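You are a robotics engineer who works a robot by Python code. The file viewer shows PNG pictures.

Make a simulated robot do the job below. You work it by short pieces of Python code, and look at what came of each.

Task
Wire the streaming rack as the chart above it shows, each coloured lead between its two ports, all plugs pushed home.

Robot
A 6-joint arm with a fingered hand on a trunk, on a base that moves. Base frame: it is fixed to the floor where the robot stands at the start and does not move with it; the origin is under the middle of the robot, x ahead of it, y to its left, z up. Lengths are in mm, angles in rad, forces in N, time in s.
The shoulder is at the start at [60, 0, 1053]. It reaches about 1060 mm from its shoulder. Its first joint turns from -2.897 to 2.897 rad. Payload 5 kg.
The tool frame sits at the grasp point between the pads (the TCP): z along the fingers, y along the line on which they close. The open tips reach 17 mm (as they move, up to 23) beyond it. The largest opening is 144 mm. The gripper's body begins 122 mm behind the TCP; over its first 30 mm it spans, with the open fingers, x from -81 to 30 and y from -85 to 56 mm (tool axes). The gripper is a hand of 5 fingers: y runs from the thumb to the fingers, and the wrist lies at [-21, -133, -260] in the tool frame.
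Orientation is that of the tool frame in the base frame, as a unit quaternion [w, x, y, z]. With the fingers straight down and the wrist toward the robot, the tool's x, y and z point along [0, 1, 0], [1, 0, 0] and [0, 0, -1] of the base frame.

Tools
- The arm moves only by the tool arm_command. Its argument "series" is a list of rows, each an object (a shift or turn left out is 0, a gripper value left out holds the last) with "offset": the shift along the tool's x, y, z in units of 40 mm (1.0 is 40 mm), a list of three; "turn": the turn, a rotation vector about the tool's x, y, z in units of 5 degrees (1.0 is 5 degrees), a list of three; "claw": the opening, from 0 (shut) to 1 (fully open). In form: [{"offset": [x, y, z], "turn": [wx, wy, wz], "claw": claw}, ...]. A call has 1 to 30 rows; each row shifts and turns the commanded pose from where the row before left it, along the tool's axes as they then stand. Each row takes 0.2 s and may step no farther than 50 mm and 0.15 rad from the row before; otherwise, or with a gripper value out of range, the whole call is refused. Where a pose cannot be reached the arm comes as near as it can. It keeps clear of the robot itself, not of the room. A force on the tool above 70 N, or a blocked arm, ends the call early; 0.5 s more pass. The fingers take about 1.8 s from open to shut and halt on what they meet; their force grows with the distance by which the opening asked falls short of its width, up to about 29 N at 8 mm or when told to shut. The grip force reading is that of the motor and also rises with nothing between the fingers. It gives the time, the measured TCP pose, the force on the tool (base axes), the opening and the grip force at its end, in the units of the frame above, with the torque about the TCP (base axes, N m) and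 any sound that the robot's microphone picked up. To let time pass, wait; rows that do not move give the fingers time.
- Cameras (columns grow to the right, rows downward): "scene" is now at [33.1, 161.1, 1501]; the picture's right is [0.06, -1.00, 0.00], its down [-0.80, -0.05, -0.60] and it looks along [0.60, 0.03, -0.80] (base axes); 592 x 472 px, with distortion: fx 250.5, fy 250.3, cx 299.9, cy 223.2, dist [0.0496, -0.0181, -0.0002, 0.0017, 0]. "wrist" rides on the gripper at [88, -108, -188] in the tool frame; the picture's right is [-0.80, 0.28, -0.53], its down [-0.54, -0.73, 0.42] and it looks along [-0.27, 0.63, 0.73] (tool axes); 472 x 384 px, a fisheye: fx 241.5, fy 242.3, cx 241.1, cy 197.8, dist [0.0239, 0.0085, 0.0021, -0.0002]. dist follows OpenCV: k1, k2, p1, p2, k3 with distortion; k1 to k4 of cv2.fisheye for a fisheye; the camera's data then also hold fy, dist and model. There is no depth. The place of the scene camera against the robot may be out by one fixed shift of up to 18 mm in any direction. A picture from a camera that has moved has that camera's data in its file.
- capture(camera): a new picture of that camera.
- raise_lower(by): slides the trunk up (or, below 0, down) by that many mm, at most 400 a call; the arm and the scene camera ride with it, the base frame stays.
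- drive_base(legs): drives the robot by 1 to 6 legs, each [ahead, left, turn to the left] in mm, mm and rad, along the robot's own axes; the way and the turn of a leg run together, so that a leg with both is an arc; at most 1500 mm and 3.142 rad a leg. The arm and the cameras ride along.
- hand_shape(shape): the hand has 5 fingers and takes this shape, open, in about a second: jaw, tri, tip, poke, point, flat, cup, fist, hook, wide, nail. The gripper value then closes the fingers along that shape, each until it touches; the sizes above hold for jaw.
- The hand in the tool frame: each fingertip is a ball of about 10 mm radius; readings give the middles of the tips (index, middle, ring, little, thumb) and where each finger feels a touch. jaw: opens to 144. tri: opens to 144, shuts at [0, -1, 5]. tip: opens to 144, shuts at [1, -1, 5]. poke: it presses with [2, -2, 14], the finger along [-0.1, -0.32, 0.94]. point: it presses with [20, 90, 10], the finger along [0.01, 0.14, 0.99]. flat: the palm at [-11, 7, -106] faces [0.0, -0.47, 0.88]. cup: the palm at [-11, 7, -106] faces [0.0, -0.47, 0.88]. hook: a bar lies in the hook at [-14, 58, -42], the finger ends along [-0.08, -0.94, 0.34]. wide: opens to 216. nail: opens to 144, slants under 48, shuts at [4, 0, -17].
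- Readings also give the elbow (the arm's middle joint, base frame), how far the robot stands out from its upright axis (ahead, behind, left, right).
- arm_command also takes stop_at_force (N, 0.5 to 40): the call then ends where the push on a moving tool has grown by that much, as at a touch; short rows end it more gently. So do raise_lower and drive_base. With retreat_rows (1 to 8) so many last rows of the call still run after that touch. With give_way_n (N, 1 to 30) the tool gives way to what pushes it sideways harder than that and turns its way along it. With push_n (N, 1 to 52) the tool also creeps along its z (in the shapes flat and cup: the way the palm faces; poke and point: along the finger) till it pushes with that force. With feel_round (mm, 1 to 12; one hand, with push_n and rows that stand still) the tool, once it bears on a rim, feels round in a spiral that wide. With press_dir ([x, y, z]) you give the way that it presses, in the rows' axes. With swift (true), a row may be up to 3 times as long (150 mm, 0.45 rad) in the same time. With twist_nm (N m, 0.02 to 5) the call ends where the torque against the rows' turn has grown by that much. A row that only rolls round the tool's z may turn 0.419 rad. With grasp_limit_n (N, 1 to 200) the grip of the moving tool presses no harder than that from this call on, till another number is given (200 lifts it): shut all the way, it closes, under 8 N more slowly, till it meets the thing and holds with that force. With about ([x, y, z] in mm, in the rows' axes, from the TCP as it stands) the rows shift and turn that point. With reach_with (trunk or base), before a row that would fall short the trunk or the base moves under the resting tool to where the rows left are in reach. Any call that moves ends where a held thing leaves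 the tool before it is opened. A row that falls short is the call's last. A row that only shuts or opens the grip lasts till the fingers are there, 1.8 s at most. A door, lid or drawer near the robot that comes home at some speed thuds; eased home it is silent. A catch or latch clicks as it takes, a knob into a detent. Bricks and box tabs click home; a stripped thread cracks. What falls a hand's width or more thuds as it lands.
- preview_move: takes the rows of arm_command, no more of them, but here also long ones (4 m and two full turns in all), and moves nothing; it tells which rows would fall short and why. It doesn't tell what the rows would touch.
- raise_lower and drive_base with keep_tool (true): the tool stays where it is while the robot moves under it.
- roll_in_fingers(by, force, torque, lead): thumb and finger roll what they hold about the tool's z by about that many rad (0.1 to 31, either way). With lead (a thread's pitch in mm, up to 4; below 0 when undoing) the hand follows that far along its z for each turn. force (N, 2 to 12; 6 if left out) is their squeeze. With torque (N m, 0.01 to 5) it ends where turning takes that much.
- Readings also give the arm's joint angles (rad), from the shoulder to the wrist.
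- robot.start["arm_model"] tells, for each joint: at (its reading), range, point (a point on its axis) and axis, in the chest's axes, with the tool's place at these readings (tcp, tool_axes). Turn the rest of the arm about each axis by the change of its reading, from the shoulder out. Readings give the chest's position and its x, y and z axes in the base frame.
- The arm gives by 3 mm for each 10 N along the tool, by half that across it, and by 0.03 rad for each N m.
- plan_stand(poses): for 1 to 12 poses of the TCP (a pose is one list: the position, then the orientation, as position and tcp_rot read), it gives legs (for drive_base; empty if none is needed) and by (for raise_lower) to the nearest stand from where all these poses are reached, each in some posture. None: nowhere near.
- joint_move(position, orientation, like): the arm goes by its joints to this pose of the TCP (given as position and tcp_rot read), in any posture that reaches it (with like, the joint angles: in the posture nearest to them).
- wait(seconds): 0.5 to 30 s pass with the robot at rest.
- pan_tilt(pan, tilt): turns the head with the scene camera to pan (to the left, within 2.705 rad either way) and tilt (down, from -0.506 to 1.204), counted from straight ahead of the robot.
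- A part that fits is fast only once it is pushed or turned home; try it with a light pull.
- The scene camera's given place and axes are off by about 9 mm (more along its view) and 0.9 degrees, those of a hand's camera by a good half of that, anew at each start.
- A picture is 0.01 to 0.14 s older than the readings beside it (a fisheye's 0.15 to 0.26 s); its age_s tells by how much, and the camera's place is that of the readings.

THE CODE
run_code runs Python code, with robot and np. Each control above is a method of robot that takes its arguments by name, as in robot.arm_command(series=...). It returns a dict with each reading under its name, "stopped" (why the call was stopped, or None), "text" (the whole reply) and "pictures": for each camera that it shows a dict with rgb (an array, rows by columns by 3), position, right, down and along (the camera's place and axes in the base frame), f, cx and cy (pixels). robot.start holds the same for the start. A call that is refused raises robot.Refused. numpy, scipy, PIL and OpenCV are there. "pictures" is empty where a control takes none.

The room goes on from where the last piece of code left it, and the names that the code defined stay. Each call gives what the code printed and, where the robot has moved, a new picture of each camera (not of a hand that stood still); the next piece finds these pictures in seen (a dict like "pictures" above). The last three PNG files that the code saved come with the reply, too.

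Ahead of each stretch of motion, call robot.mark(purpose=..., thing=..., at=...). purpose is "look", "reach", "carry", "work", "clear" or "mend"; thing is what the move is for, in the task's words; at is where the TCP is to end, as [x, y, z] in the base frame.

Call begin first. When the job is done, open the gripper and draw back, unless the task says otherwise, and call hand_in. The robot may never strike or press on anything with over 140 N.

Request:
begin()

```text
The code runs in /workdir/runs/start0.
time: 0.0
position: [487.2, -186.7, 1150.4]
tcp_rot: [-0.001, 0.707, 0.707, 0.0]
contact_force: [0.4, -0.3, -0.7]
torque: [0.02, -0.01, -0.03]
opening: 143.7
grasp_force: 0.0
shape: jaw
fingertips: [[9.2, 81.6, 5.5], [-16.1, 82.7, 6.2], [-39.0, 83.1, -0.4], [-61.6, 79.9, -25.4], [-0.3, -84.1, 2.3]]
joint angles: [0.62, -0.258, 0.0, 1.909, 0.117, 1.155, -1.084]
elbow: [16.1, 31.7, 1403.8]
trunk travel left (down, up): [-462.0, 128.0]
robot x, y, heading: [-1.3, 2.2, -0.003]
stands out: [594.0, 319.0, 319.0, 319.0]
chest position: [0.6, 0.3, 1051.7]
chest axes: [[1.0, 0.0, -0.0003], [0.0, 1.0, 0.0], [0.0003, 0.0, 1.0]]
head pan, tilt: [0.058, 0.923]
at 0 s; pictures: scene, wrist
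```

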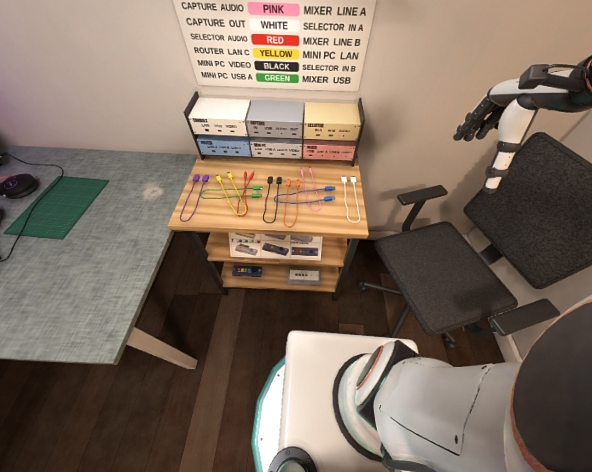

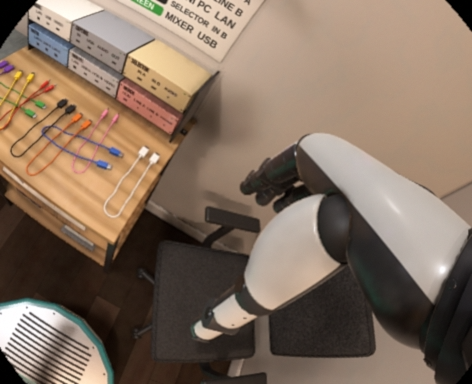

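```python
import numpy as np, cv2, json
from PIL import Image
s=robot.start
for k,v in s.items():
    if k!='pictures': print(k, v if k!='text' else '')
for c,p in s['pictures'].items():
    print(c,{k:(v if k!='rgb' else v.shape) for k,v in p.items()})
im=s['pictures']['scene']['rgb']
def up(im,box,k,name):
    x0,y0,x1,y1=box
    c=im[y0:y1,x0:x1]
    Image.fromarray(cv2.resize(c,None,fx=k,fy=k,interpolation=cv2.INTER_CUBIC)).save(name)
up(im,(160,0,390,240),5,'a.png')
print([m for m in dir(robot) if not m.startswith('_')])
```

```text
stopped None
text 
time 0.0
position [487.2, -186.7, 1150.4]
tcp_rot [-0.001, 0.707, 0.707, 0.0]
contact_force [0.4, -0.3, -0.7]
torque [0.02, -0.01, -0.03]
opening 143.7
grasp_force 0.0
shape jaw
fingertips [[9.2, 81.6, 5.5], [-16.1, 82.7, 6.2], [-39.0, 83.1, -0.4], [-61.6, 79.9, -25.4], [-0.3, -84.1, 2.3]]
joint angles [0.62, -0.258, 0.0, 1.909, 0.117, 1.155, -1.084]
elbow [16.1, 31.7, 1403.8]
trunk travel left (down, up) [-462.0, 128.0]
robot x, y, heading [-1.3, 2.2, -0.003]
stands out [594.0, 319.0, 319.0, 319.0]
chest position [0.6, 0.3, 1051.7]
chest axes [[1.0, 0.0, -0.0003], [0.0, 1.0, 0.0], [0.0003, 0.0, 1.0]]
head pan, tilt [0.058, 0.923]
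arm_model {'at': [0.61977, -0.25779, 0.0, 1.90904, 0.11729, 1.15576, -1.08298], 'range': [[-2.86234, 2.86234], [-1.46608, 2.05949], [0.0, 0.0], [0.03491, 2.56563], [-2.86234, 2.86234], [-2.86234, 2.86234], [-3.00197, 3.00197]], 'point': [[59.7, 0.0, -171.4], [59.7, 0.0, 0.3], [37.6, 15.7, 102.9], [16.9, 30.4, 352.3], [126.0, -47.5, 380.8], [352.4, -209.0, 358.4], [394.5, -209.0, 302.5]], 'axis': [[0.0003, 0.0, -1.0], [0.5809, 0.814, 0.0002], [0.0, 0.0, 0.0], [0.5809, 0.814, 0.0002], [0.8114, -0.579, -0.0801], [0.912, 0.4057, 0.0611], [0.602, -0.0002, -0.7985]], 'slides': [False, False, False, False, False, False, False], 'tcp': [485.8, -187.7, 98.2], 'tool_axes': [[0.0002, 1.0, -0.0001], [1.0, -0.0002, 0.0003], [0.0003, -0.0001, -1.0]]}
scene {'position': array([  33.1,  161.1, 1501. ]), 'right': array([ 0.0577, -0.9983,  0.    ]), 'down': array([-0.7967, -0.0461, -0.6026]), 'along': array([ 0.6015,  0.0348, -0.7981]), 'f': 250.5, 'cx': 299.9, 'cy': 223.2, 'fy': 250.3, 'dist': array([ 0.0496, -0.0181, -0.0002,  0.0017,  0.    ]), 'model': 'radial', 'age_s': 0.123, 'rgb': (472, 592, 3)}
wrist {'position': array([ 378.8,  -99.6, 1338.4]), 'right': array([ 0.284 , -0.7964,  0.534 ]), 'down': array([-0.726 , -0.5424, -0.4228]), 'along': array([ 0.6263, -0.2675, -0.7322]), 'f': 241.5, 'cx': 241.1, 'cy': 197.8, 'fy': 242.3, 'dist': array([ 0.0239,  0.0085,  0.0021, -0.0002]), 'model': 'fisheye', 'age_s': 0.231, 'rgb': (384, 472, 3)}
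['Refused', 'start']
at 0 s; pictures: a.png
```

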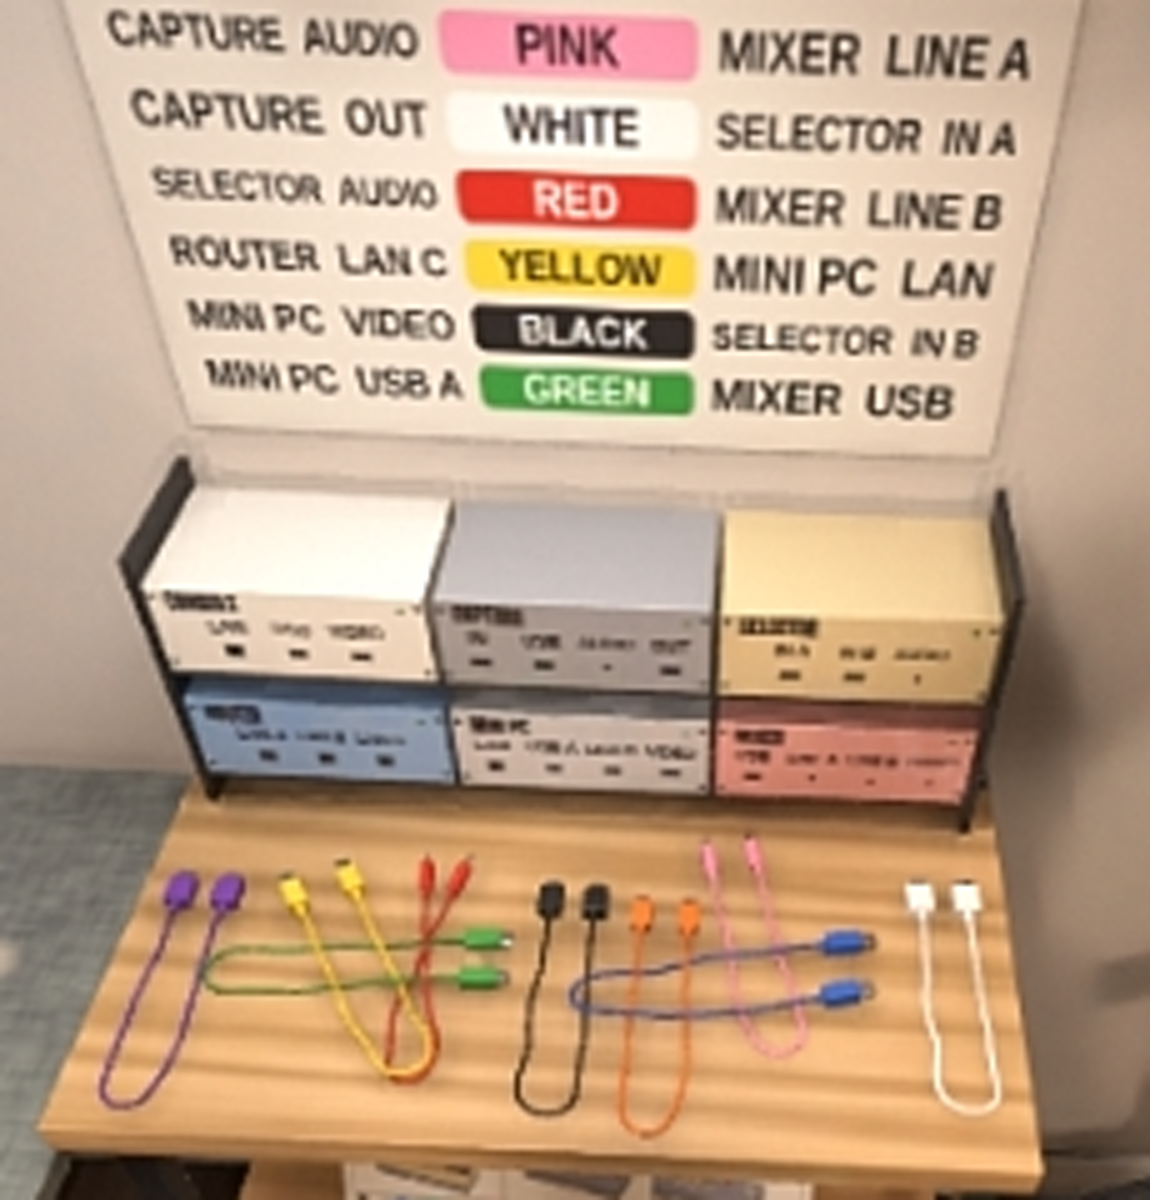

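```python
robot.mark(purpose="look", thing="the chart above the rack", at=[487,-187,1150])
r=robot.pan_tilt(pan=0.058,tilt=0.5)
print(r['text'])
p=robot.capture(camera='scene')
print(p.keys())
pic=p['pictures']['scene']
print({k:(v if k!='rgb' else v.shape) for k,v in pic.items()})
S0=robot.start['pictures']['scene']; W0=robot.start['pictures']['wrist']; S1=pic
up(pic['rgb'],(150,20,420,370),4,'a.png')
```

```text
time: 1.3
position: [487.2, -186.7, 1150.4]
tcp_rot: [-0.001, 0.707, 0.707, 0.0]
contact_force: [-0.1, -0.7, 0.8]
torque: [0.01, 0.01, 0.0]
opening: 143.7
grasp_force: 0.1
shape: jaw
fingertips: [[9.2, 81.6, 5.5], [-16.1, 82.7, 6.2], [-39.0, 83.1, -0.4], [-61.6, 79.9, -25.4], [-0.3, -84.1, 2.3]]
joint angles: [0.62, -0.258, 0.0, 1.909, 0.117, 1.155, -1.084]
elbow: [16.1, 31.7, 1403.8]
trunk travel left (down, up): [-462.0, 128.0]
robot x, y, heading: [-1.3, 2.2, -0.003]
stands out: [594.0, 319.0, 319.0, 319.0]
chest position: [0.6, 0.3, 1051.7]
chest axes: [[1.0, 0.0, -0.0003], [0.0, 1.0, 0.0], [0.0003, 0.0, 1.0]]
head pan, tilt: [0.058, 0.499]
dict_keys(['stopped', 'text', 'taken', 'pictures'])
{'position': array([  58.3,  162.6, 1546.5]), 'right': array([ 0.0577, -0.9983,  0.    ]), 'down': array([-0.4775, -0.0276, -0.8782]), 'along': array([ 0.8767,  0.0507, -0.4783]), 'f': 250.5, 'cx': 299.9, 'cy': 223.2, 'fy': 250.3, 'dist': array([ 0.0496, -0.0181, -0.0002,  0.0017,  0.    ]), 'model': 'radial', 'age_s': 0.105, 'rgb': (472, 592, 3)}
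at 1 s; pictures: scene, wrist, a.png
```

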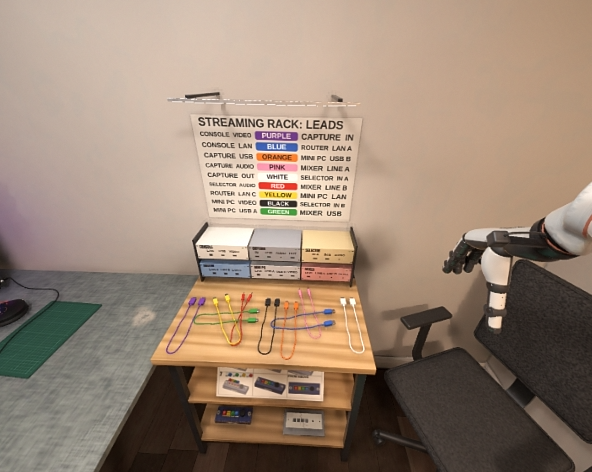

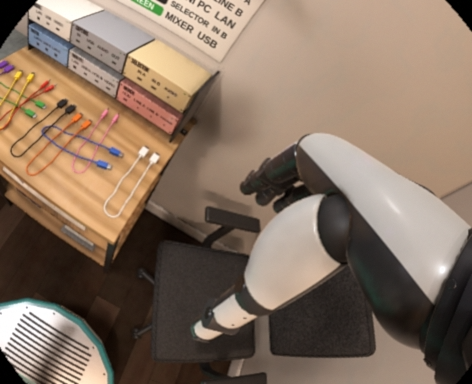

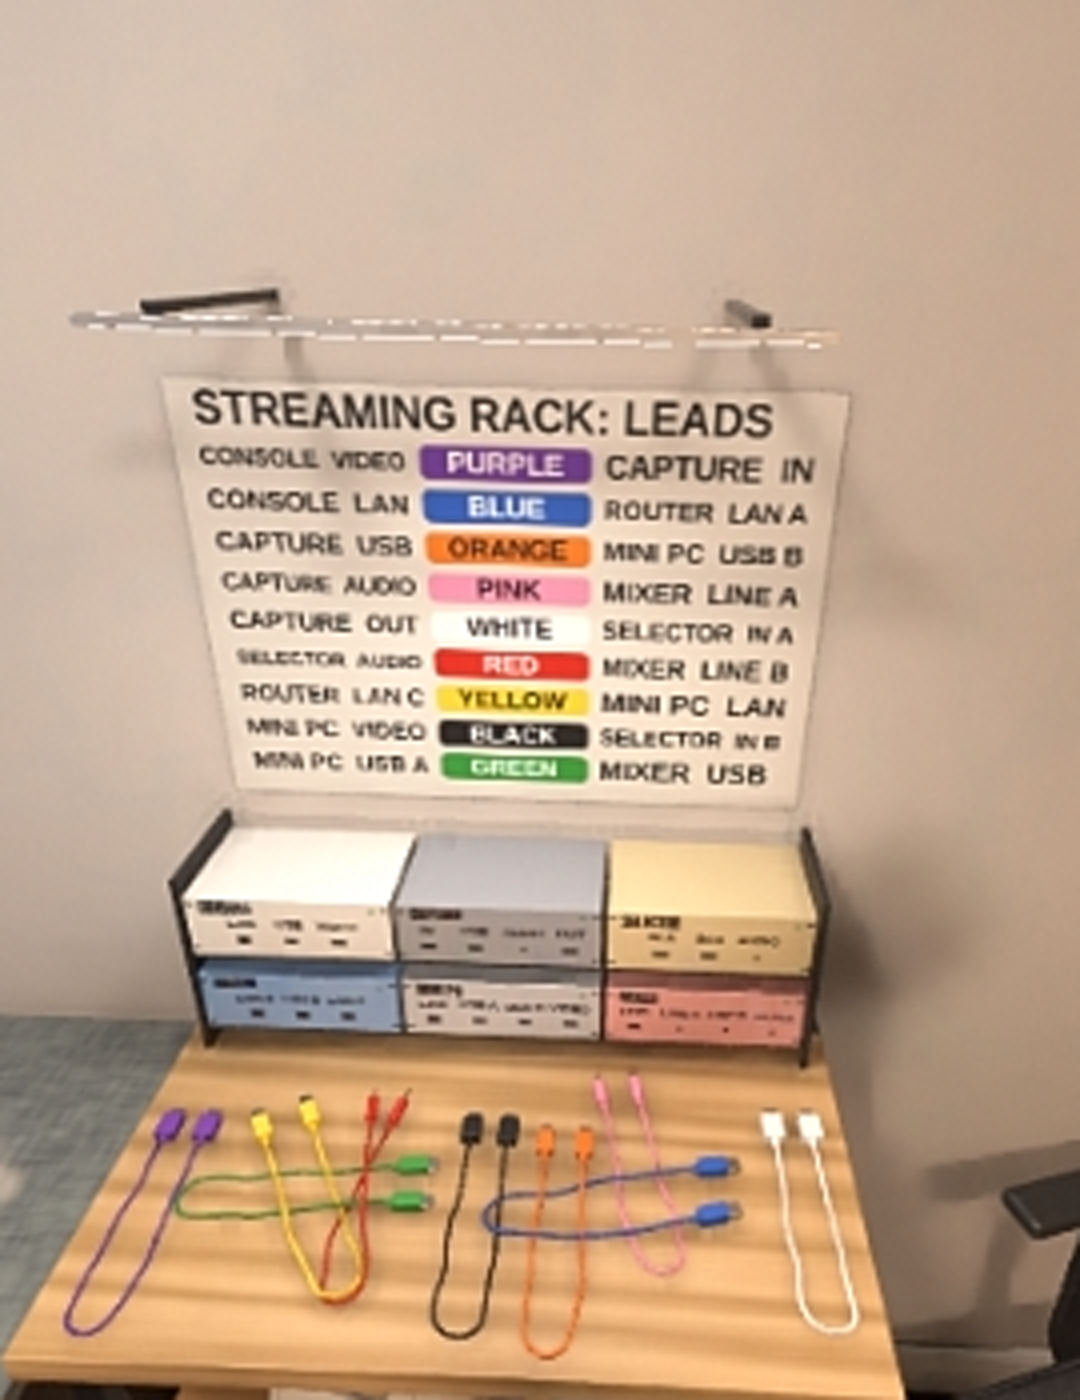

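```python
from scipy.spatial.transform import Rotation as Rot
from scipy.optimize import least_squares
def camR(p): 
    R=np.array([p['right'],p['down'],p['along']]).T
    U,_,Vt=np.linalg.svd(R); return U@Vt
def Kof(p): return np.array([[p['f'],0,p['cx']],[0,p.get('fy',p['f']),p['cy']],[0,0,1.]])
def rayc(p,uv):
    uv=np.array(uv,float).reshape(-1,1,2)
    if p['model']=='fisheye': n=cv2.fisheye.undistortPoints(uv,Kof(p),np.array(p['dist'],float))
    else: n=cv2.undistortPoints(uv,Kof(p),np.array(p['dist'],float))
    n=n.reshape(-1,2); d=np.c_[n,np.ones(len(n))]
    return d/np.linalg.norm(d,axis=1)[:,None]
def ray(p,uv): 
    d=rayc(p,uv)@camR(p).T
    return d[0] if np.ndim(uv)==1 else d
def projc(p,Xc):
    Xc=np.array(Xc,float).reshape(-1,3)
    if p['model']=='fisheye':
        r=np.hypot(Xc[:,0],Xc[:,1])+1e-12; th=np.arctan2(r,Xc[:,2]); k=p['dist']
        td=th*(1+k[0]*th**2+k[1]*th**4+k[2]*th**6+k[3]*th**8)
        x=td*Xc[:,0]/r; y=td*Xc[:,1]/r
    else:
        a=Xc[:,0]/Xc[:,2]; b=Xc[:,1]/Xc[:,2]; r2=a*a+b*b; k1,k2,p1,p2,k3=p['dist']
        f=1+k1*r2+k2*r2**2+k3*r2**3
        x=a*f+2*p1*a*b+p2*(r2+2*a*a); y=b*f+p1*(r2+2*b*b)+2*p2*a*b
    return np.c_[p['f']*x+p['cx'],p.get('fy',p['f'])*y+p['cy']]
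def proj(p,X):
    o=projc(p,(np.array(X,float).reshape(-1,3)-p['position'])@camR(p))
    return o[0] if np.ndim(X)==1 else o
def tri(obs):
    A=np.zeros((3,3));b=np.zeros(3)
    for p,uv in obs:
        d=ray(p,uv);M=np.eye(3)-np.outer(d,d);A+=M;b+=M@p['position']
    X=np.linalg.solve(A,b)
    return X,[np.round(proj(p,X)-uv,1).tolist() for p,uv in obs]
def onplane(p,uv,ax,val):
    d=ray(p,uv);t=(val-p['position'][ax])/d[...,ax]
    return p['position']+d*np.array(t)[...,None]
def upg(im,box,k,name,step=10,marks=None):
    x0,y0,x1,y1=box
    c=cv2.resize(np.ascontiguousarray(im[y0:y1,x0:x1]),None,fx=k,fy=k,interpolation=cv2.INTER_CUBIC)
    for x in range((x0//step+1)*step,x1,step):
        X=int((x-x0+.5)*k); cv2.line(c,(X,0),(X,8),(0,255,255),1); cv2.putText(c,str(x),(X-12,20),0,.38,(0,255,255),1)
    for y in range((y0//step+1)*step,y1,step):
        Y=int((y-y0+.5)*k); cv2.line(c,(0,Y),(8,Y),(0,255,255),1); cv2.putText(c,str(y),(10,Y+4),0,.38,(0,255,255),1)
    if marks is not None:
        for m in marks:
            if np.all(np.isfinite(m)): cv2.drawMarker(c,(int((m[0]-x0+.5)*k),int((m[1]-y0+.5)*k)),(0,255,0),cv2.MARKER_CROSS,7,1)
    Image.fromarray(c).save(name)
upg(W0['rgb'],(0,0,230,270),5,'a.png')
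upg(S0['rgb'],(160,80,390,240),6,'b.png')
```

```text
at 1 s; pictures: a.png, b.png
```

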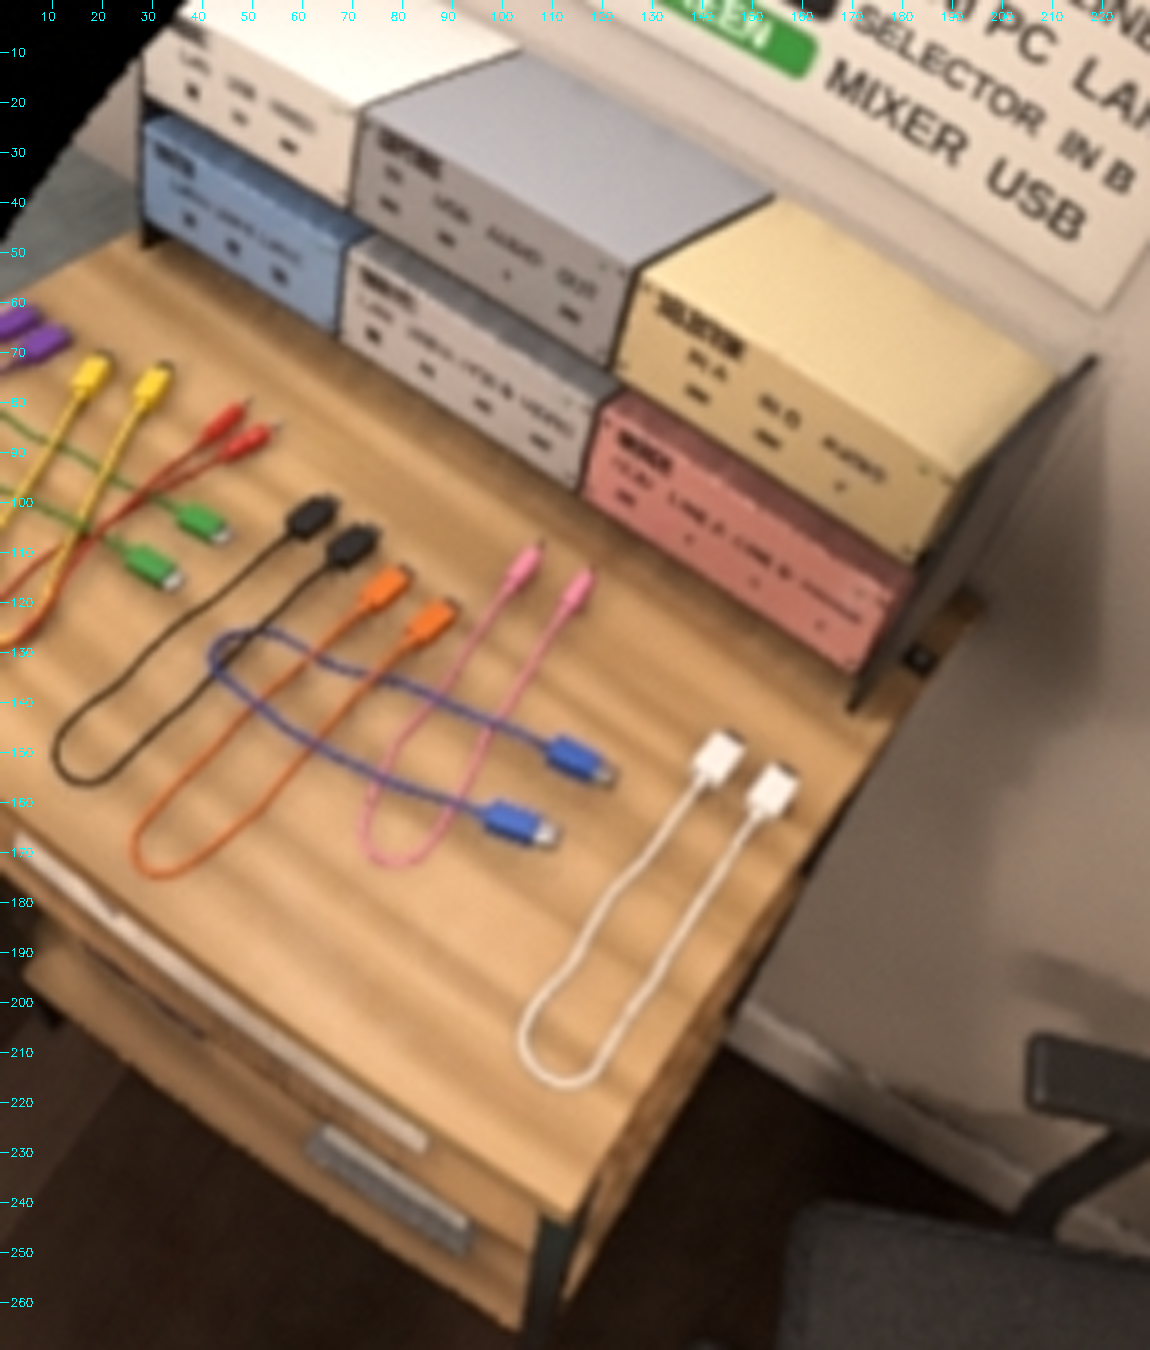

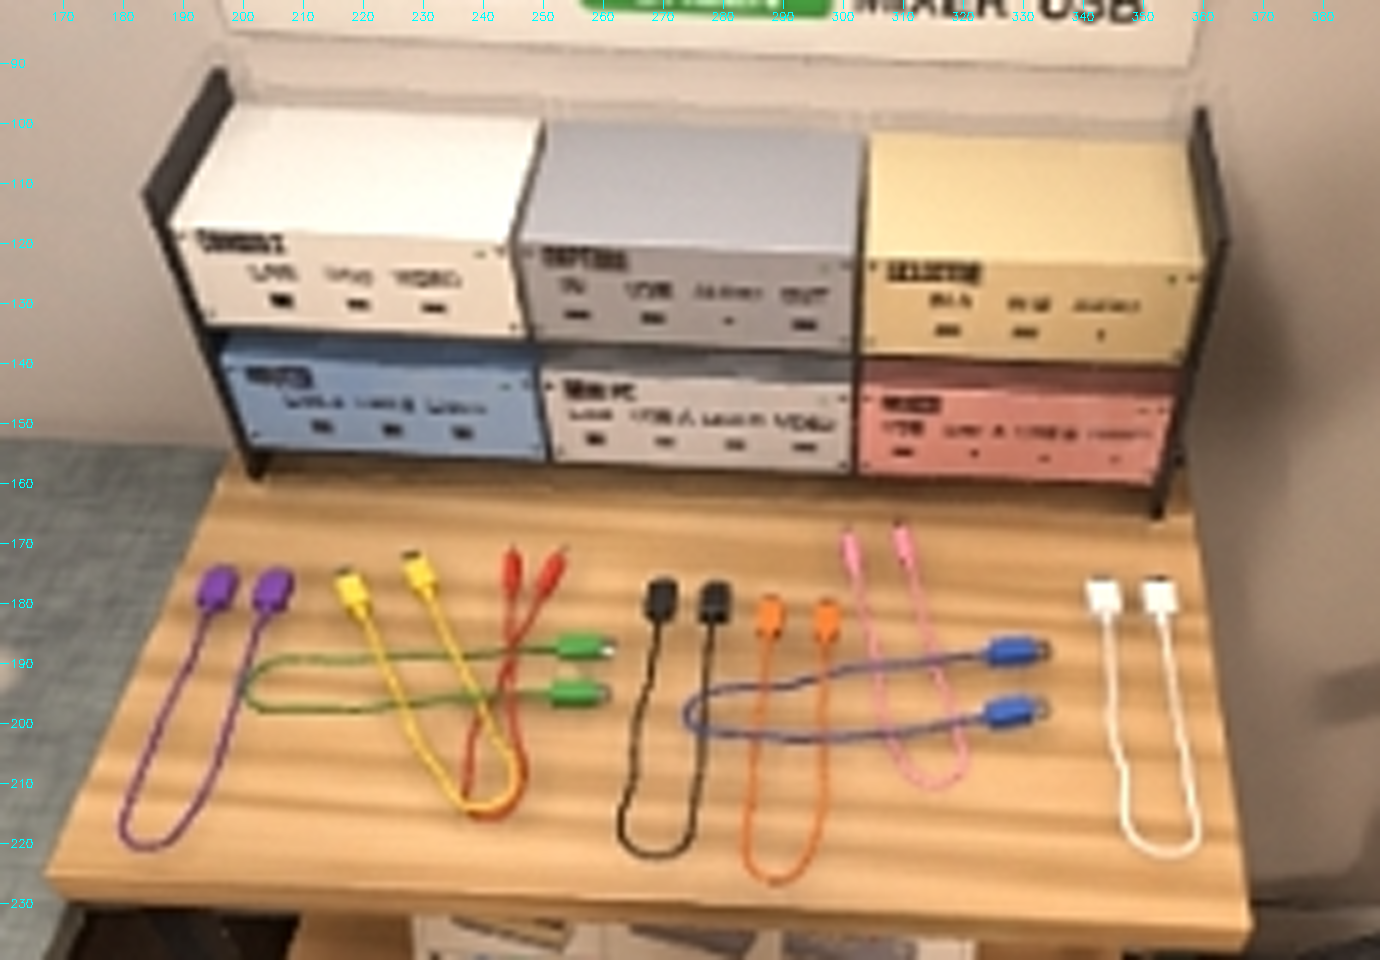

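```python
def sw(x,y): return (x/5-.5,y/5-.5)
def ss(x,y): return (160+x/6-.5,80+y/6-.5)
pairs={
'con LAN':((192,92),(282,300)),'con USB':((240,118),(358,304)),'con VID':((289,145),(434,308)),
'cap IN':((389,205),(578,314)),'cap USB':((446,239),(652,318)),'cap AUD':((507,275),(728,321)),'cap OUT':((570,314),(804,325)),
'sel A':((698,394),(947,330)),'sel B':((768,439),(1025,332)),'sel AUD':((840,487),(1101,335)),
'rt A':((188,218),(322,427)),'rt B':((233,246),(392,430)),'rt C':((279,275),(462,433)),
'pc LAN':((374,335),(595,439)),'pc UA':((427,369),(665,442)),'pc UB':((483,405),(735,444)),'pc VID':((541,443),(804,447)),
'mx USB':((626,499),(903,452)),'mx A':((690,540),(974,454)),'mx B':((754,583),(1045,458)),'mx PH':((821,626),(1115,460)),
'white1':((720,757),(1104,596)),'white2':((773,790),(1160,596)),'blue1':((572,757),(1012,651)),'blue2':((512,823),(1010,712)),
'pink1':((524,566),(851,548)),'pink2':((579,590),(903,543)),'or1':((386,587),(770,617)),'or2':((431,622),(826,620)),
'bl1':((312,516),(661,599)),'bl2':((352,546),(714,602)),'gr1':((198,520),(578,646)),'gr2':((148,565),(574,692)),
'y1':((92,374),(351,589)),'y2':((153,386),(420,571)),'r1':((224,423),(513,570)),'r2':((248,441),(552,570)),
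'deskFR':((570,1213),(1250,926)),'rackfoot':((850,712),(1158,518)),'rackfootL':((145,247),(255,480))}
T0={}
for k,(w,s_) in pairs.items():
    X,e=tri([(W0,sw(*w)),(S0,ss(*s_))]);T0[k]=X;print(k,X.round(0),e)
```

```text
con LAN [881. 569. 928.] [[1.4, -4.2], [1.1, 3.7]]
con USB [883. 521. 927.] [[1.3, -4.1], [1.0, 3.5]]
con VID [883. 472. 927.] [[1.3, -3.9], [0.9, 3.3]]
cap IN [882. 378. 928.] [[1.3, -3.9], [0.8, 3.2]]
cap USB [884. 331. 927.] [[1.2, -3.7], [0.7, 3.0]]
cap AUD [884. 282. 927.] [[1.2, -3.6], [0.6, 2.8]]
cap OUT [884. 233. 927.] [[1.1, -3.4], [0.6, 2.7]]
sel A [885. 141. 927.] [[1.0, -3.3], [0.5, 2.5]]
sel B [882.  92. 930.] [[1.0, -3.2], [0.5, 2.4]]
sel AUD [882.  44. 930.] [[0.9, -3.1], [0.5, 2.3]]
rt A [881. 570. 832.] [[1.0, -3.7], [1.1, 3.0]]
rt B [883. 522. 831.] [[1.0, -3.7], [1.0, 3.0]]
rt C [883. 473. 831.] [[0.9, -3.6], [1.0, 2.9]]
pc LAN [884. 380. 831.] [[0.9, -3.5], [0.9, 2.7]]
pc UA [884. 331. 831.] [[0.9, -3.5], [0.8, 2.6]]
pc UB [884. 282. 832.] [[0.8, -3.5], [0.8, 2.6]]
pc VID [885. 234. 831.] [[0.8, -3.5], [0.8, 2.5]]
mx USB [883. 165. 832.] [[0.7, -3.3], [0.8, 2.3]]
mx A [883. 116. 834.] [[0.6, -3.1], [0.7, 2.2]]
mx B [881.  68. 835.] [[0.5, -2.9], [0.7, 2.0]]
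mx PH [882.  20. 835.] [[0.5, -2.7], [0.7, 1.9]]
white1 [798.  24. 788.] [[0.1, -2.9], [0.9, 1.7]]
white2 [796. -13. 793.] [[0.0, -2.7], [0.9, 1.6]]
blue1 [741.  87. 790.] [[0.1, -2.9], [0.9, 1.7]]
blue2 [689.  88. 787.] [[-0.1, -3.2], [1.1, 1.8]]
pink1 [836. 198. 786.] [[0.5, -3.3], [0.9, 2.3]]
pink2 [846. 162. 784.] [[0.5, -3.2], [0.9, 2.2]]
or1 [769. 249. 782.] [[0.4, -3.3], [1.0, 2.2]]
or2 [767. 210. 784.] [[0.3, -3.5], [1.0, 2.2]]
bl1 [782. 325. 781.] [[0.5, -3.6], [1.0, 2.5]]
bl2 [780. 288. 782.] [[0.5, -3.6], [1.0, 2.4]]
gr1 [732. 373. 783.] [[0.5, -3.7], [1.1, 2.5]]
gr2 [688. 368. 784.] [[0.4, -4.0], [1.3, 2.6]]
y1 [772. 534. 783.] [[0.7, -4.3], [1.4, 3.2]]
y2 [791. 491. 785.] [[0.7, -4.3], [1.3, 3.1]]
r1 [801. 429. 782.] [[0.7, -4.0], [1.2, 2.9]]
r2 [797. 401. 787.] [[0.7, -4.1], [1.2, 2.9]]
deskFR [538. -51. 780.] [[-0.9, -2.9], [1.5, 1.4]]
rackfoot [884. -18. 785.] [[0.2, -2.6], [0.8, 1.7]]
rackfootL [892. 639. 773.] [[0.9, -3.6], [1.2, 3.0]]
at 1 s; pictures: none, as the robot has not moved
```

```python
AM=robot.start['arm_model']
q0=np.array(AM['at']);AX=np.array(AM['axis']);PT=np.array(AM['point']);RG=np.array(AM['range'])
R0=np.array(AM['tool_axes']).T;P0=np.array(AM['tcp'])
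print(R0)
def fk(q,full=False):
    R=np.eye(3);t=np.zeros(3);pts=[]
    for i in range(7):
        pts.append(R@PT[i]+t)
        if i==2: continue
        Ri=Rot.from_rotvec(AX[i]/np.linalg.norm(AX[i])*(q[i]-q0[i])).as_matrix()
        ti=PT[i]-Ri@PT[i]
        t=R@ti+t;R=R@Ri
    if full: return R@P0+t,R@R0,np.array(pts)
    return R@P0+t,R@R0
idx=[0,1,3,4,5,6]
def ik(p,R,qs):
    def f(x):
        q=np.zeros(7);q[idx]=x
        P,Rr=fk(q)
        return np.r_[(P-p),200*Rot.from_matrix(Rr@R.T).as_rotvec()]
    x0=np.clip(np.array(qs)[idx],RG[idx,0]+1e-3,RG[idx,1]-1e-3)
    s=least_squares(f,x0,bounds=(RG[idx,0],RG[idx,1]),max_nfev=60)
    q=np.zeros(7);q[idx]=s.x
    return q,np.linalg.norm(s.fun)
def Rtool(tilt,yaw=0):
    a=np.radians(tilt)
    R=np.array([[np.cos(a),0,np.sin(a)],[0,-1,0],[np.sin(a),0,-np.cos(a)]]).T
    return Rot.from_euler('z',yaw,degrees=True).as_matrix()@R
print(Rtool(30), np.linalg.det(Rtool(30)))
# surroundings
for nm,uv,z in [('gray corner near',(118,363),720),('gray far',(197,155),720),('desk FL',(168,226),778),('chair front',(375,243),470),('chair c2',(432,335),470),('gray leg foot',(195,366),0),('desk leg',(225,294),0),('desk legR',(335,299),0),('chair wheel',(362,287),0),('chair w2',(394,335),0)]:
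    print(nm,onplane(S0,uv,2,z).round(0))
for nm,uv in [('rack top front',ss(865,255)),('side top',ss(1226,238)),('lower bottom',ss(858,473)),('lower top',ss(858,385)),('upper bottom',ss(858,352))]:
    print(nm,onplane(S0,uv,0,883).round(0))
def path_ik(chest,poses,qs,n=8):
    out=[];q=np.array(qs);P,R=fk(q);P=P+chest
    for (p,Rr) in poses:
        rv=Rot.from_matrix(Rr@R.T).as_rotvec();worst=0
        for s in np.linspace(0,1,n+1)[1:]:
            q,e=ik(P+(np.array(p)-P)*s-chest,Rot.from_rotvec(rv*s).as_matrix()@R,q);worst=max(worst,e)
        out.append((q.copy(),worst));P=np.array(p,float);R=Rr
    return out
for chest in [(130,300,1052),(130,300,1170),(50,300,1052)]:
    print(chest)
    poses=[((700,300,900),Rtool(30)),((860,570,831),Rtool(30)),((860,44,927),Rtool(30)),((790,-13,790),Rtool(30)),((690,88,790),Rtool(30,-90)),((690,370,790),Rtool(30,-90)),((770,640,790),Rtool(30))]
    for (p,_),(q,e) in zip(poses,path_ik(np.array(chest,float),poses,q0)): print(p,q.round(2),round(e,1))
```

```text
[[ 2.e-04  1.e+00  3.e-04]
 [ 1.e+00 -2.e-04 -1.e-04]
 [-1.e-04  3.e-04 -1.e+00]]
[[ 0.8660254  0.         0.5      ]
 [ 0.        -1.         0.       ]
 [ 0.5        0.        -0.8660254]] 1.0
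gray corner near [121. 659. 720.]
gray far [1008.  719.  720.]
desk FL [539. 660. 778.]
chair front [ 711. -164.  470.]
chair c2 [ 307. -325.  470.]
gray leg foot [207. 717.   0.]
desk leg [592. 656.   0.]
desk legR [599. -20.   0.]
chair wheel [ 687. -190.    0.]
chair w2 [ 418. -339.    0.]
rack top front [883. 197. 988.]
side top [ 883.  -17. 1005.]
lower bottom [883. 199. 825.]
lower top [883. 200. 896.]
upper bottom [883. 200. 921.]
(130, 300, 1052)
(700, 300, 900) [-0.35  0.13  0.    2.29 -1.41  1.04  2.66] 0.0
(860, 570, 831) [-0.66  0.89  0.    1.28 -1.29  1.44  2.42] 0.0
(860, 44, 927) [ 0.23  0.43  0.    1.78 -1.3   0.67  2.22] 0.0
(790, -13, 790) [ 0.38  0.58  0.    1.97 -1.97  0.51  2.95] 0.0
(690, 88, 790) [ 0.1   0.9   0.    1.39 -1.07  1.87  2.81] 0.0
(690, 370, 790) [-0.33  0.98  0.    1.22 -0.93  2.14  2.96] 0.0
(770, 640, 790) [-0.83  0.91  0.    1.37 -1.26  1.49  2.58] 0.0
(130, 300, 1170)
(700, 300, 900) [-0.35  0.43  0.    2.27 -1.58  0.93  3.  ] 6.5
(860, 570, 831) [-0.66  1.1   0.    1.22 -1.3   1.32  2.59] 3.3
(860, 44, 927) [ 0.23  0.64  0.    1.8  -1.64  0.6   2.66] 0.0
(790, -13, 790) [ 0.36  0.86  0.    1.82 -2.02  0.57  3.  ] 18.4
(690, 88, 790) [ 0.1   1.13  0.    1.29 -1.    1.71  2.95] 12.3
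(690, 370, 790) [-0.33  1.25  0.    1.05 -0.87  2.05  3.  ] 9.0
(770, 640, 790) [-0.83  1.14  0.    1.27 -1.26  1.37  2.73] 1.6
(50, 300, 1052)
(700, 300, 900) [-0.29  0.31  0.    2.05 -1.39  1.03  2.56] 0.0
(860, 570, 831) [-0.59  1.1   0.    0.88 -1.3   1.53  2.2 ] 0.0
(860, 44, 927) [ 0.2   0.63  0.    1.47 -1.18  0.77  2.04] 0.0
(790, -13, 790) [ 0.33  0.73  0.    1.71 -1.67  0.53  2.65] 0.0
(690, 88, 790) [ 0.09  1.14  0.    0.93 -1.23  2.16  2.56] 0.0
(690, 370, 790) [-0.3   1.28  0.    0.67 -1.29  2.6   2.55] 0.0
(770, 640, 790) [-0.75  1.07  0.    1.06 -1.29  1.55  2.4 ] 0.0
at 1 s; pictures: none, as the robot has not moved
```

```python
rng=np.random.default_rng(0)
def all_ik(p,R,n=40):
    sols=[]
    for i in range(n):
        qs=rng.uniform(RG[:,0],RG[:,1]+1e-9);qs[0]=rng.uniform(-1,1)
        q,e=ik(p,R,qs)
        if e<0.5 and not any(np.abs(q-s).max()<0.05 for s in sols): sols.append(q)
    return sols
chest=np.array([130,280,950.])
for q in all_ik(np.array([860,300,831])-chest,Rtool(30)):
    print(q.round(2)); print((fk(q,True)[2][3:]+chest).round(0).tolist())
for chest in [(130,280,950),(130,280,850),(170,280,900)]:
  for qs in ([-0.35,0.13,0,2.29,-1.41,1.04,2.66],[-0.35,0.13,0,2.0,1.5,-1.04,-0.5]):
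    print(chest)
    chest=np.array(chest,float)
    qs,e=ik(np.array([760,300,900])-chest,Rtool(30),qs)
    poses=[((860,570,831),Rtool(30)),((860,44,927),Rtool(30)),((790,-13,790),Rtool(30)),((690,88,790),Rtool(30,-90)),((690,370,790),Rtool(30,-90)),((770,640,790),Rtool(30)),((770,530,790),Rtool(30,25))]
    for (p,_),(q,e) in zip(poses,path_ik(chest,poses,qs)): print('  ',p,q.round(2),round(e,1))
```

```text
[-0.29  0.45  0.    1.75 -1.31  1.12  2.35]
[[370.0, 333.0, 1253.0], [494.0, 369.0, 1208.0], [711.0, 433.0, 1046.0], [739.0, 391.0, 997.0]]
[-0.29  0.44  0.    1.75  2.44 -1.12 -0.19]
[[369.0, 333.0, 1253.0], [494.0, 369.0, 1208.0], [711.0, 433.0, 1046.0], [739.0, 391.0, 997.0]]
(130, 280, 950)
   (860, 570, 831) [-0.68  0.79  0.    1.18 -1.31  1.63  2.21] 0.0
   (860, 44, 927) [ 0.19  0.3   0.    1.7  -1.11  0.84  1.9 ] 0.0
   (790, -13, 790) [ 0.34  0.36  0.    2.   -1.52  0.53  2.48] 0.0
   (690, 88, 790) [ 0.07  0.73  0.    1.39 -1.17  2.09  2.64] 0.0
   (690, 370, 790) [-0.36  0.86  0.    1.18 -1.11  2.44  2.76] 0.0
   (770, 640, 790) [-0.85  0.79  0.    1.29 -1.29  1.67  2.38] 0.0
   (770, 530, 790) [-0.67  0.4   0.    1.94 -1.39  0.99  2.52] 0.0
[130. 280. 950.]
   (860, 570, 831) [-0.68  0.79  0.    1.18  2.8  -1.63  0.04] 0.0
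   (860, 44, 927) [ 0.19  0.3   0.    1.7   2.47 -0.84 -0.8 ] 0.0
   (790, -13, 790) [ 0.34  0.36  0.    2.    1.89 -0.53 -0.39] 0.0
   (690, 88, 790) [ 0.    0.52  0.    1.82  2.86 -1.55  0.86] 80.3
   (690, 370, 790) [-0.52  0.46  0.    1.94  2.86 -1.37  1.23] 149.6
   (770, 640, 790) [-0.85  0.79  0.    1.29  2.86 -1.67  0.25] 133.7
   (770, 530, 790) [-0.67  0.4   0.    1.94  2.28 -0.99 -0.09] 0.0
(130, 280, 850)
   (860, 570, 831) [-0.68  0.72  0.    1.06 -1.37  1.81  1.98] 0.0
   (860, 44, 927) [ 0.19  0.24  0.    1.53 -1.    1.03  1.61] 0.0
   (790, -13, 790) [ 0.34  0.21  0.    1.92 -1.16  0.63  2.01] 0.0
   (690, 88, 790) [ 0.07  0.62  0.    1.31 -1.37  2.37  2.38] 0.0
   (690, 370, 790) [-0.36  0.75  0.    1.11 -1.48  2.86  2.36] 2.7
   (770, 640, 790) [-0.85  0.69  0.    1.21 -1.36  1.85  2.16] 0.1
   (770, 530, 790) [-0.67  0.25  0.    1.87 -1.28  1.13  2.24] 0.0
[130. 280. 850.]
   (860, 570, 831) [-0.69  0.7   0.    1.11  2.86 -1.76 -0.02] 5.4
   (860, 44, 927) [ 0.19  0.24  0.    1.53  2.69 -1.03 -0.98] 0.0
   (790, -13, 790) [ 0.34  0.21  0.    1.92  2.31 -0.63 -0.81] 0.0
   (690, 88, 790) [-0.01  0.35  0.    1.84  2.86 -1.68  0.82] 97.6
   (690, 370, 790) [-0.54  0.3   0.    1.94  2.86 -1.53  1.22] 169.0
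   (770, 640, 790) [-0.86  0.64  0.    1.31  2.86 -1.75  0.2 ] 152.0
   (770, 530, 790) [-0.67  0.25  0.    1.87  2.48 -1.13 -0.29] 3.5
(170, 280, 900)
   (860, 570, 831) [-0.72  0.65  0.    1.29 -1.32  1.69  2.18] 0.0
   (860, 44, 927) [ 0.21  0.16  0.    1.76 -1.05  0.89  1.78] 0.0
   (790, -13, 790) [ 0.37  0.19  0.    2.09 -1.37  0.53  2.29] 0.0
   (690, 88, 790) [ 0.07  0.56  0.    1.54 -1.19  2.12  2.61] 0.0
   (690, 370, 790) [-0.38  0.68  0.    1.34 -1.11  2.46  2.76] 0.0
   (770, 640, 790) [-0.9   0.66  0.    1.39 -1.3   1.75  2.35] 0.0
   (770, 530, 790) [-0.72  0.24  0.    2.01 -1.34  1.08  2.43] 0.0
[170. 280. 900.]
   (860, 570, 831) [-0.72  0.65  0.    1.29  2.84 -1.69  0.07] 0.0
   (860, 44, 927) [ 0.21  0.16  0.    1.76  2.56 -0.89 -0.89] 0.0
   (790, -13, 790) [ 0.37  0.19  0.    2.09  2.04 -0.53 -0.59] 0.0
   (690, 88, 790) [ 0.    0.35  0.    1.95  2.86 -1.59  0.85] 84.9
   (690, 370, 790) [-0.56  0.3   0.    2.06  2.86 -1.41  1.26] 160.4
   (770, 640, 790) [-0.9   0.63  0.    1.44  2.86 -1.69  0.29] 144.6
   (770, 530, 790) [-0.72  0.24  0.    2.01  2.39 -1.08 -0.13] 0.0
at 1 s; pictures: none, as the robot has not moved
```

```python
robot.mark(purpose="reach", thing="the streaming rack and its leads", at=[638,91,1050])
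r=robot.drive_base(legs=[[151,278,0.003]])
print(r['text'])
r=robot.raise_lower(by=-100)
r=robot.pan_tilt(pan=-0.18,tilt=0.80)
print(r['text'])
def grab(cam,n=6):
    ps=[robot.capture(camera=cam)['pictures'][cam] for i in range(n)]
    p=dict(ps[-1]); p['rgbf']=np.mean([q['rgb'].astype(np.float32) for q in ps],0); p['rgb']=np.clip(p['rgbf']+.5,0,255).astype(np.uint8)
    return p
S2=grab('scene');W2=grab('wrist')
print({k:v for k,v in S2.items() if not k.startswith('rgb')})
upg(S2['rgb'],(150,100,450,360),4,'a.png',step=20)
```

```text
time: 3.4
position: [636.0, 88.4, 1149.8]
tcp_rot: [0.0, 0.706, 0.709, 0.0]
contact_force: [-0.4, -0.6, 0.3]
torque: [0.01, 0.02, -0.01]
opening: 143.7
grasp_force: 0.1
shape: jaw
fingertips: [[9.2, 81.6, 5.5], [-16.1, 82.7, 6.2], [-39.0, 83.1, -0.4], [-61.6, 79.9, -25.4], [-0.3, -84.1, 2.3]]
joint angles: [0.62, -0.258, 0.0, 1.909, 0.115, 1.155, -1.082]
elbow: [169.6, 305.8, 1404.9]
trunk travel left (down, up): [-462.0, 128.0]
robot x, y, heading: [150.0, 273.2, 0.008]
stands out: [594.0, 319.0, 319.0, 319.0]
chest position: [149.2, 274.9, 1051.9]
chest axes: [[1.0, 0.0044, -0.0001], [-0.0044, 1.0, 0.0004], [0.0001, -0.0004, 1.0]]
head pan, tilt: [0.058, 0.497]
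time: 6.4
position: [636.3, 90.7, 1050.6]
tcp_rot: [0.0, 0.706, 0.709, 0.0]
contact_force: [-0.5, -0.4, 0.6]
torque: [-0.02, 0.02, 0.0]
opening: 143.7
grasp_force: 0.0
shape: jaw
fingertips: [[9.2, 81.6, 5.5], [-16.1, 82.7, 6.2], [-39.0, 83.1, -0.4], [-61.6, 79.9, -25.4], [-0.3, -84.1, 2.3]]
joint angles: [0.62, -0.258, 0.0, 1.909, 0.117, 1.155, -1.084]
elbow: [169.3, 304.0, 1308.2]
trunk travel left (down, up): [-362.0, 228.0]
robot x, y, heading: [150.0, 273.3, 0.008]
stands out: [594.0, 319.0, 319.0, 319.0]
chest position: [149.6, 274.1, 953.0]
chest axes: [[1.0, 0.0044, -0.0003], [-0.0044, 1.0, 0.0], [0.0003, 0.0, 1.0]]
head pan, tilt: [-0.178, 0.798]
{'position': array([ 189.9,  413.2, 1413.6]), 'right': array([-1.723e-01, -9.850e-01,  1.000e-04]), 'down': array([-0.7047,  0.1232, -0.6987]), 'along': array([ 0.6882, -0.1204, -0.7154]), 'f': 250.5, 'cx': 299.9, 'cy': 223.2, 'fy': 250.3, 'dist': array([ 0.0496, -0.0181, -0.0002,  0.0017,  0.    ]), 'model': 'radial', 'age_s': 0.128}
at 6 s; pictures: scene, wrist, a.png
```

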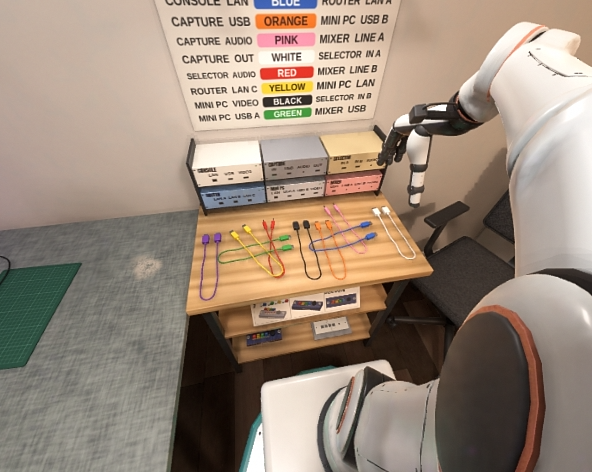

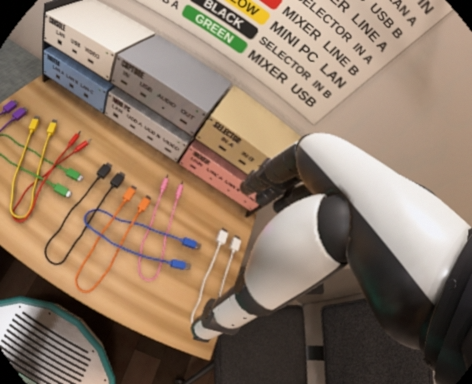

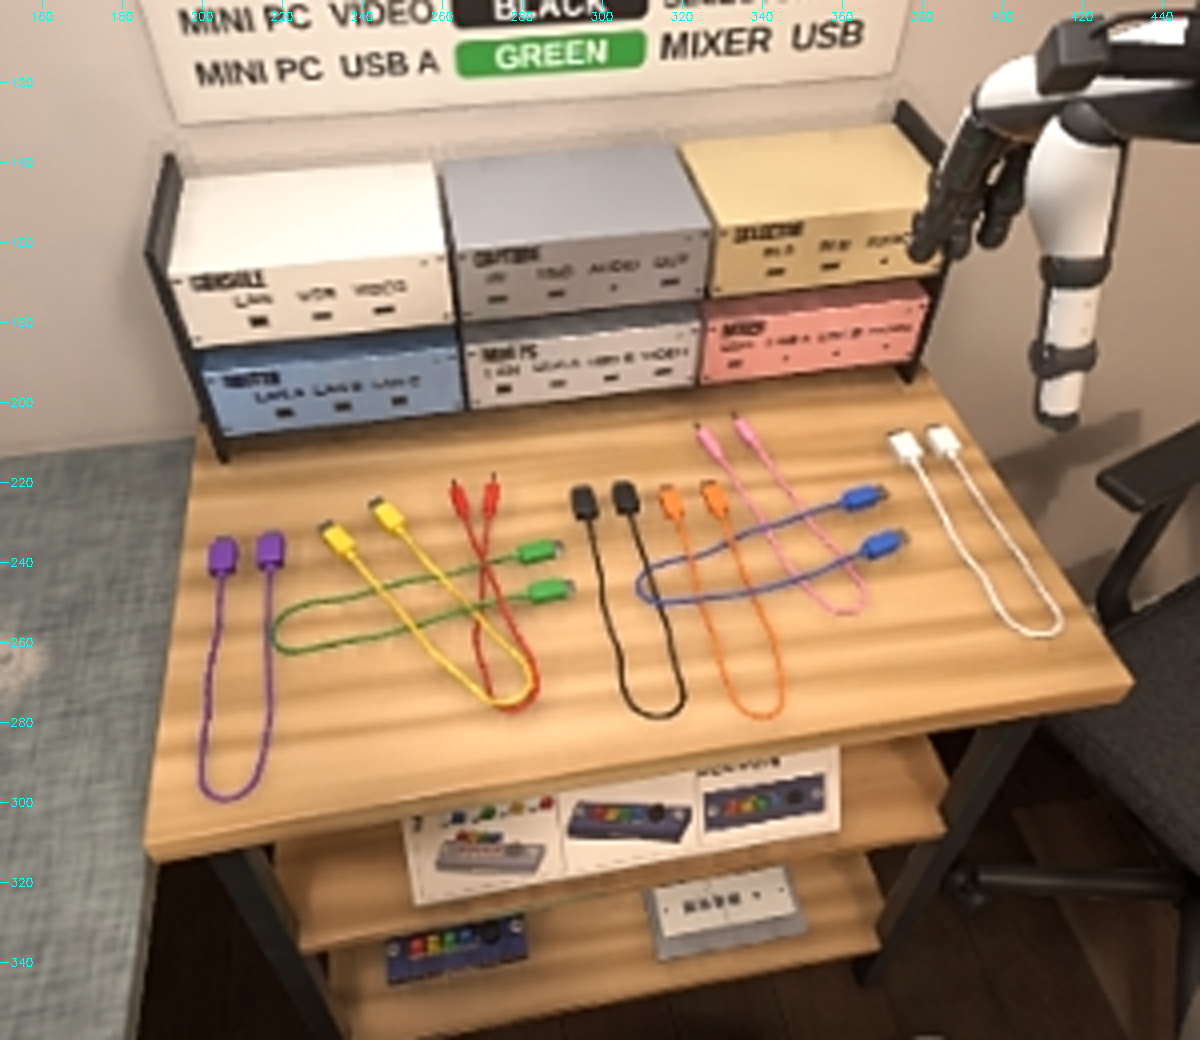

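```python
ST={}
LOG=[]
def upd(r):
    if 'position' in r:
        ST['p']=np.array(r['position'],float);w,x,y,z=r['tcp_rot'];ST['R']=Rot.from_quat([x,y,z,w]).as_matrix();ST['r']=r
    return r
upd(r)
def show(r,extra=()):
    R=ST['R'];z=R[:,2];y=R[:,1]
    yaw=np.degrees(np.arctan2(y[0],-y[1]));Rz=Rot.from_euler('z',-yaw,degrees=True).as_matrix()@R
    print('t',r.get('time'),'p',r['position'],'tilt %.1f yaw %.1f roll %.1f'%(np.degrees(np.arctan2(Rz[0,2],-Rz[2,2])),yaw,np.degrees(np.arcsin(y[2]))),'F',r['contact_force'],'open',r['opening'],'gf',r['grasp_force'],'stop',r['stopped'])
    known=('time','position','tcp_rot','contact_force','torque','opening','grasp_force','shape','fingertips','joint angles','elbow','trunk travel','robot x','stands out','chest','head pan')
    for l in r['text'].split('\n'):
        if not l.startswith(known) or l.startswith(tuple(extra)+('\0',)): print('   ',l)
def rows_from(poses,claws=None,p=None,R=None):
    p=ST['p'].copy() if p is None else p;R=ST['R'].copy() if R is None else R
    rows=[]
    for i,(p2,R2) in enumerate(poses):
        row={'offset':(R.T@(p2-p)/40).tolist(),'turn':(Rot.from_matrix(R.T@R2).as_rotvec()/np.radians(5)).tolist()}
        if claws is not None and claws[i] is not None: row['claw']=float(claws[i])
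        rows.append(row);p,R=p2,R2
    return rows
def plan(wps,step=40,rstep=0.12,smooth=True,ease=True):
    # wps: list of (p,R); polyline with rounded corners, sampled evenly
    P=[ST['p'].copy()];Rs=[ST['R'].copy()]
    for p2,R2 in wps:
        p1,R1=P[-1],Rs[-1];p2=np.array(p2,float);rv=Rot.from_matrix(R2@R1.T).as_rotvec()
        c=max(np.linalg.norm(p2-p1)/step,np.linalg.norm(rv)/rstep);n=max(1,int(np.ceil(c*10)))
        for s in np.linspace(0,1,n+1)[1:]:
            P.append(p1+(p2-p1)*s);Rs.append(Rot.from_rotvec(rv*s).as_matrix()@R1)
    P=np.array(P);M=len(P)-1
    if smooth and M>12:
        k=4;Pp=np.r_[2*P[0]-P[k:0:-1],P,2*P[-1]-P[-2:-k-2:-1]]
        P=np.array([Pp[i:i+2*k+1].mean(0) for i in range(M+1)])
    n=max(1,int(np.ceil(M/10)))
    w=np.ones(n)
    if ease and n>=2: w=np.r_[0.5,np.ones(n-1),0.5]
    s=np.cumsum(w)/w.sum()*M
    out=[]
    for t in s:
        i=min(int(t),M-1);f=t-i
        out.append((P[i]+(P[i+1]-P[i])*f,Rot.from_rotvec(Rot.from_matrix(Rs[i+1]@Rs[i].T).as_rotvec()*f).as_matrix()@Rs[i]))
    return out
def go(wps,open_mm=None,step=40,rstep=0.12,quiet=False,**kw):
    poses=plan(wps,step,rstep)
    cl=None if open_mm is None else [open_mm/144.]+[None]*(len(poses)-1)
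    rows=rows_from(poses,cl)
    for i in range(0,len(rows),30):
        r=upd(robot.arm_command(series=rows[i:i+30],**kw))
        if r['stopped']: break
    if not quiet: show(r)
    return r
def grabw(n=6):
    p=grab('wrist',n);p['tp']=ST['p'].copy();p['tR']=ST['R'].copy();p['tips']=np.array(ST['r']['fingertips']);return p
W2['tp']=ST['p'].copy();W2['tR']=ST['R'].copy()
W0['tp']=np.array(robot.start['position']);w,x,y,z=robot.start['tcp_rot'];W0['tR']=Rot.from_quat([x,y,z,w]).as_matrix()
robot.mark(purpose="reach", thing="yellow lead's plug", at=[700,130,930])
r=upd(robot.hand_shape(shape='nail'));show(r,('fingertips',))
r=go([((700,130,930),Rtool(35,15))],open_mm=36);show(r,('fingertips','joint'))
W3=grabw();S3=grab('scene')
upg(W3['rgb'],(0,0,472,384),3,'a.png',step=20)
upg(S3['rgb'],(250,100,450,300),5,'b.png',step=20)
```

```text
t 7.3 p [636.1, 90.7, 1050.8] tilt -0.2 yaw 90.2 roll -0.0 F [-0.2, 0.4, 0.2] open 135.9 gf 0.0 stop None
    fingertips: [[-0.9, 81.3, 3.9], [-12.3, -4.9, -66.0], [-35.7, -10.1, -75.7], [-51.6, -12.9, -81.4], [-0.3, -84.1, 2.3]]
t 11.4 p [700.3, 129.9, 929.7] tilt 34.8 yaw 15.1 roll -0.1 F [-0.1, 0.2, 0.6] open 36.1 gf 0.0 stop None
    joints allow a turn about the tool's z of: [3.491, -0.175]
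t 11.4 p [700.3, 129.9, 929.7] tilt 34.8 yaw 15.1 roll -0.1 F [-0.1, 0.2, 0.6] open 36.1 gf 0.0 stop None
    fingertips: [[3.4, 28.5, -16.5], [-12.3, -5.3, -66.4], [-36.0, -10.1, -78.2], [-51.0, -12.0, -88.2], [2.6, -29.0, -18.1]]
    joint angles: [0.208, -0.318, 0.0, 2.409, -1.084, 0.485, 1.962]
    joints allow a turn about the tool's z of: [3.491, -0.175]
at 11 s; pictures: scene, wrist, a.png, b.png
```

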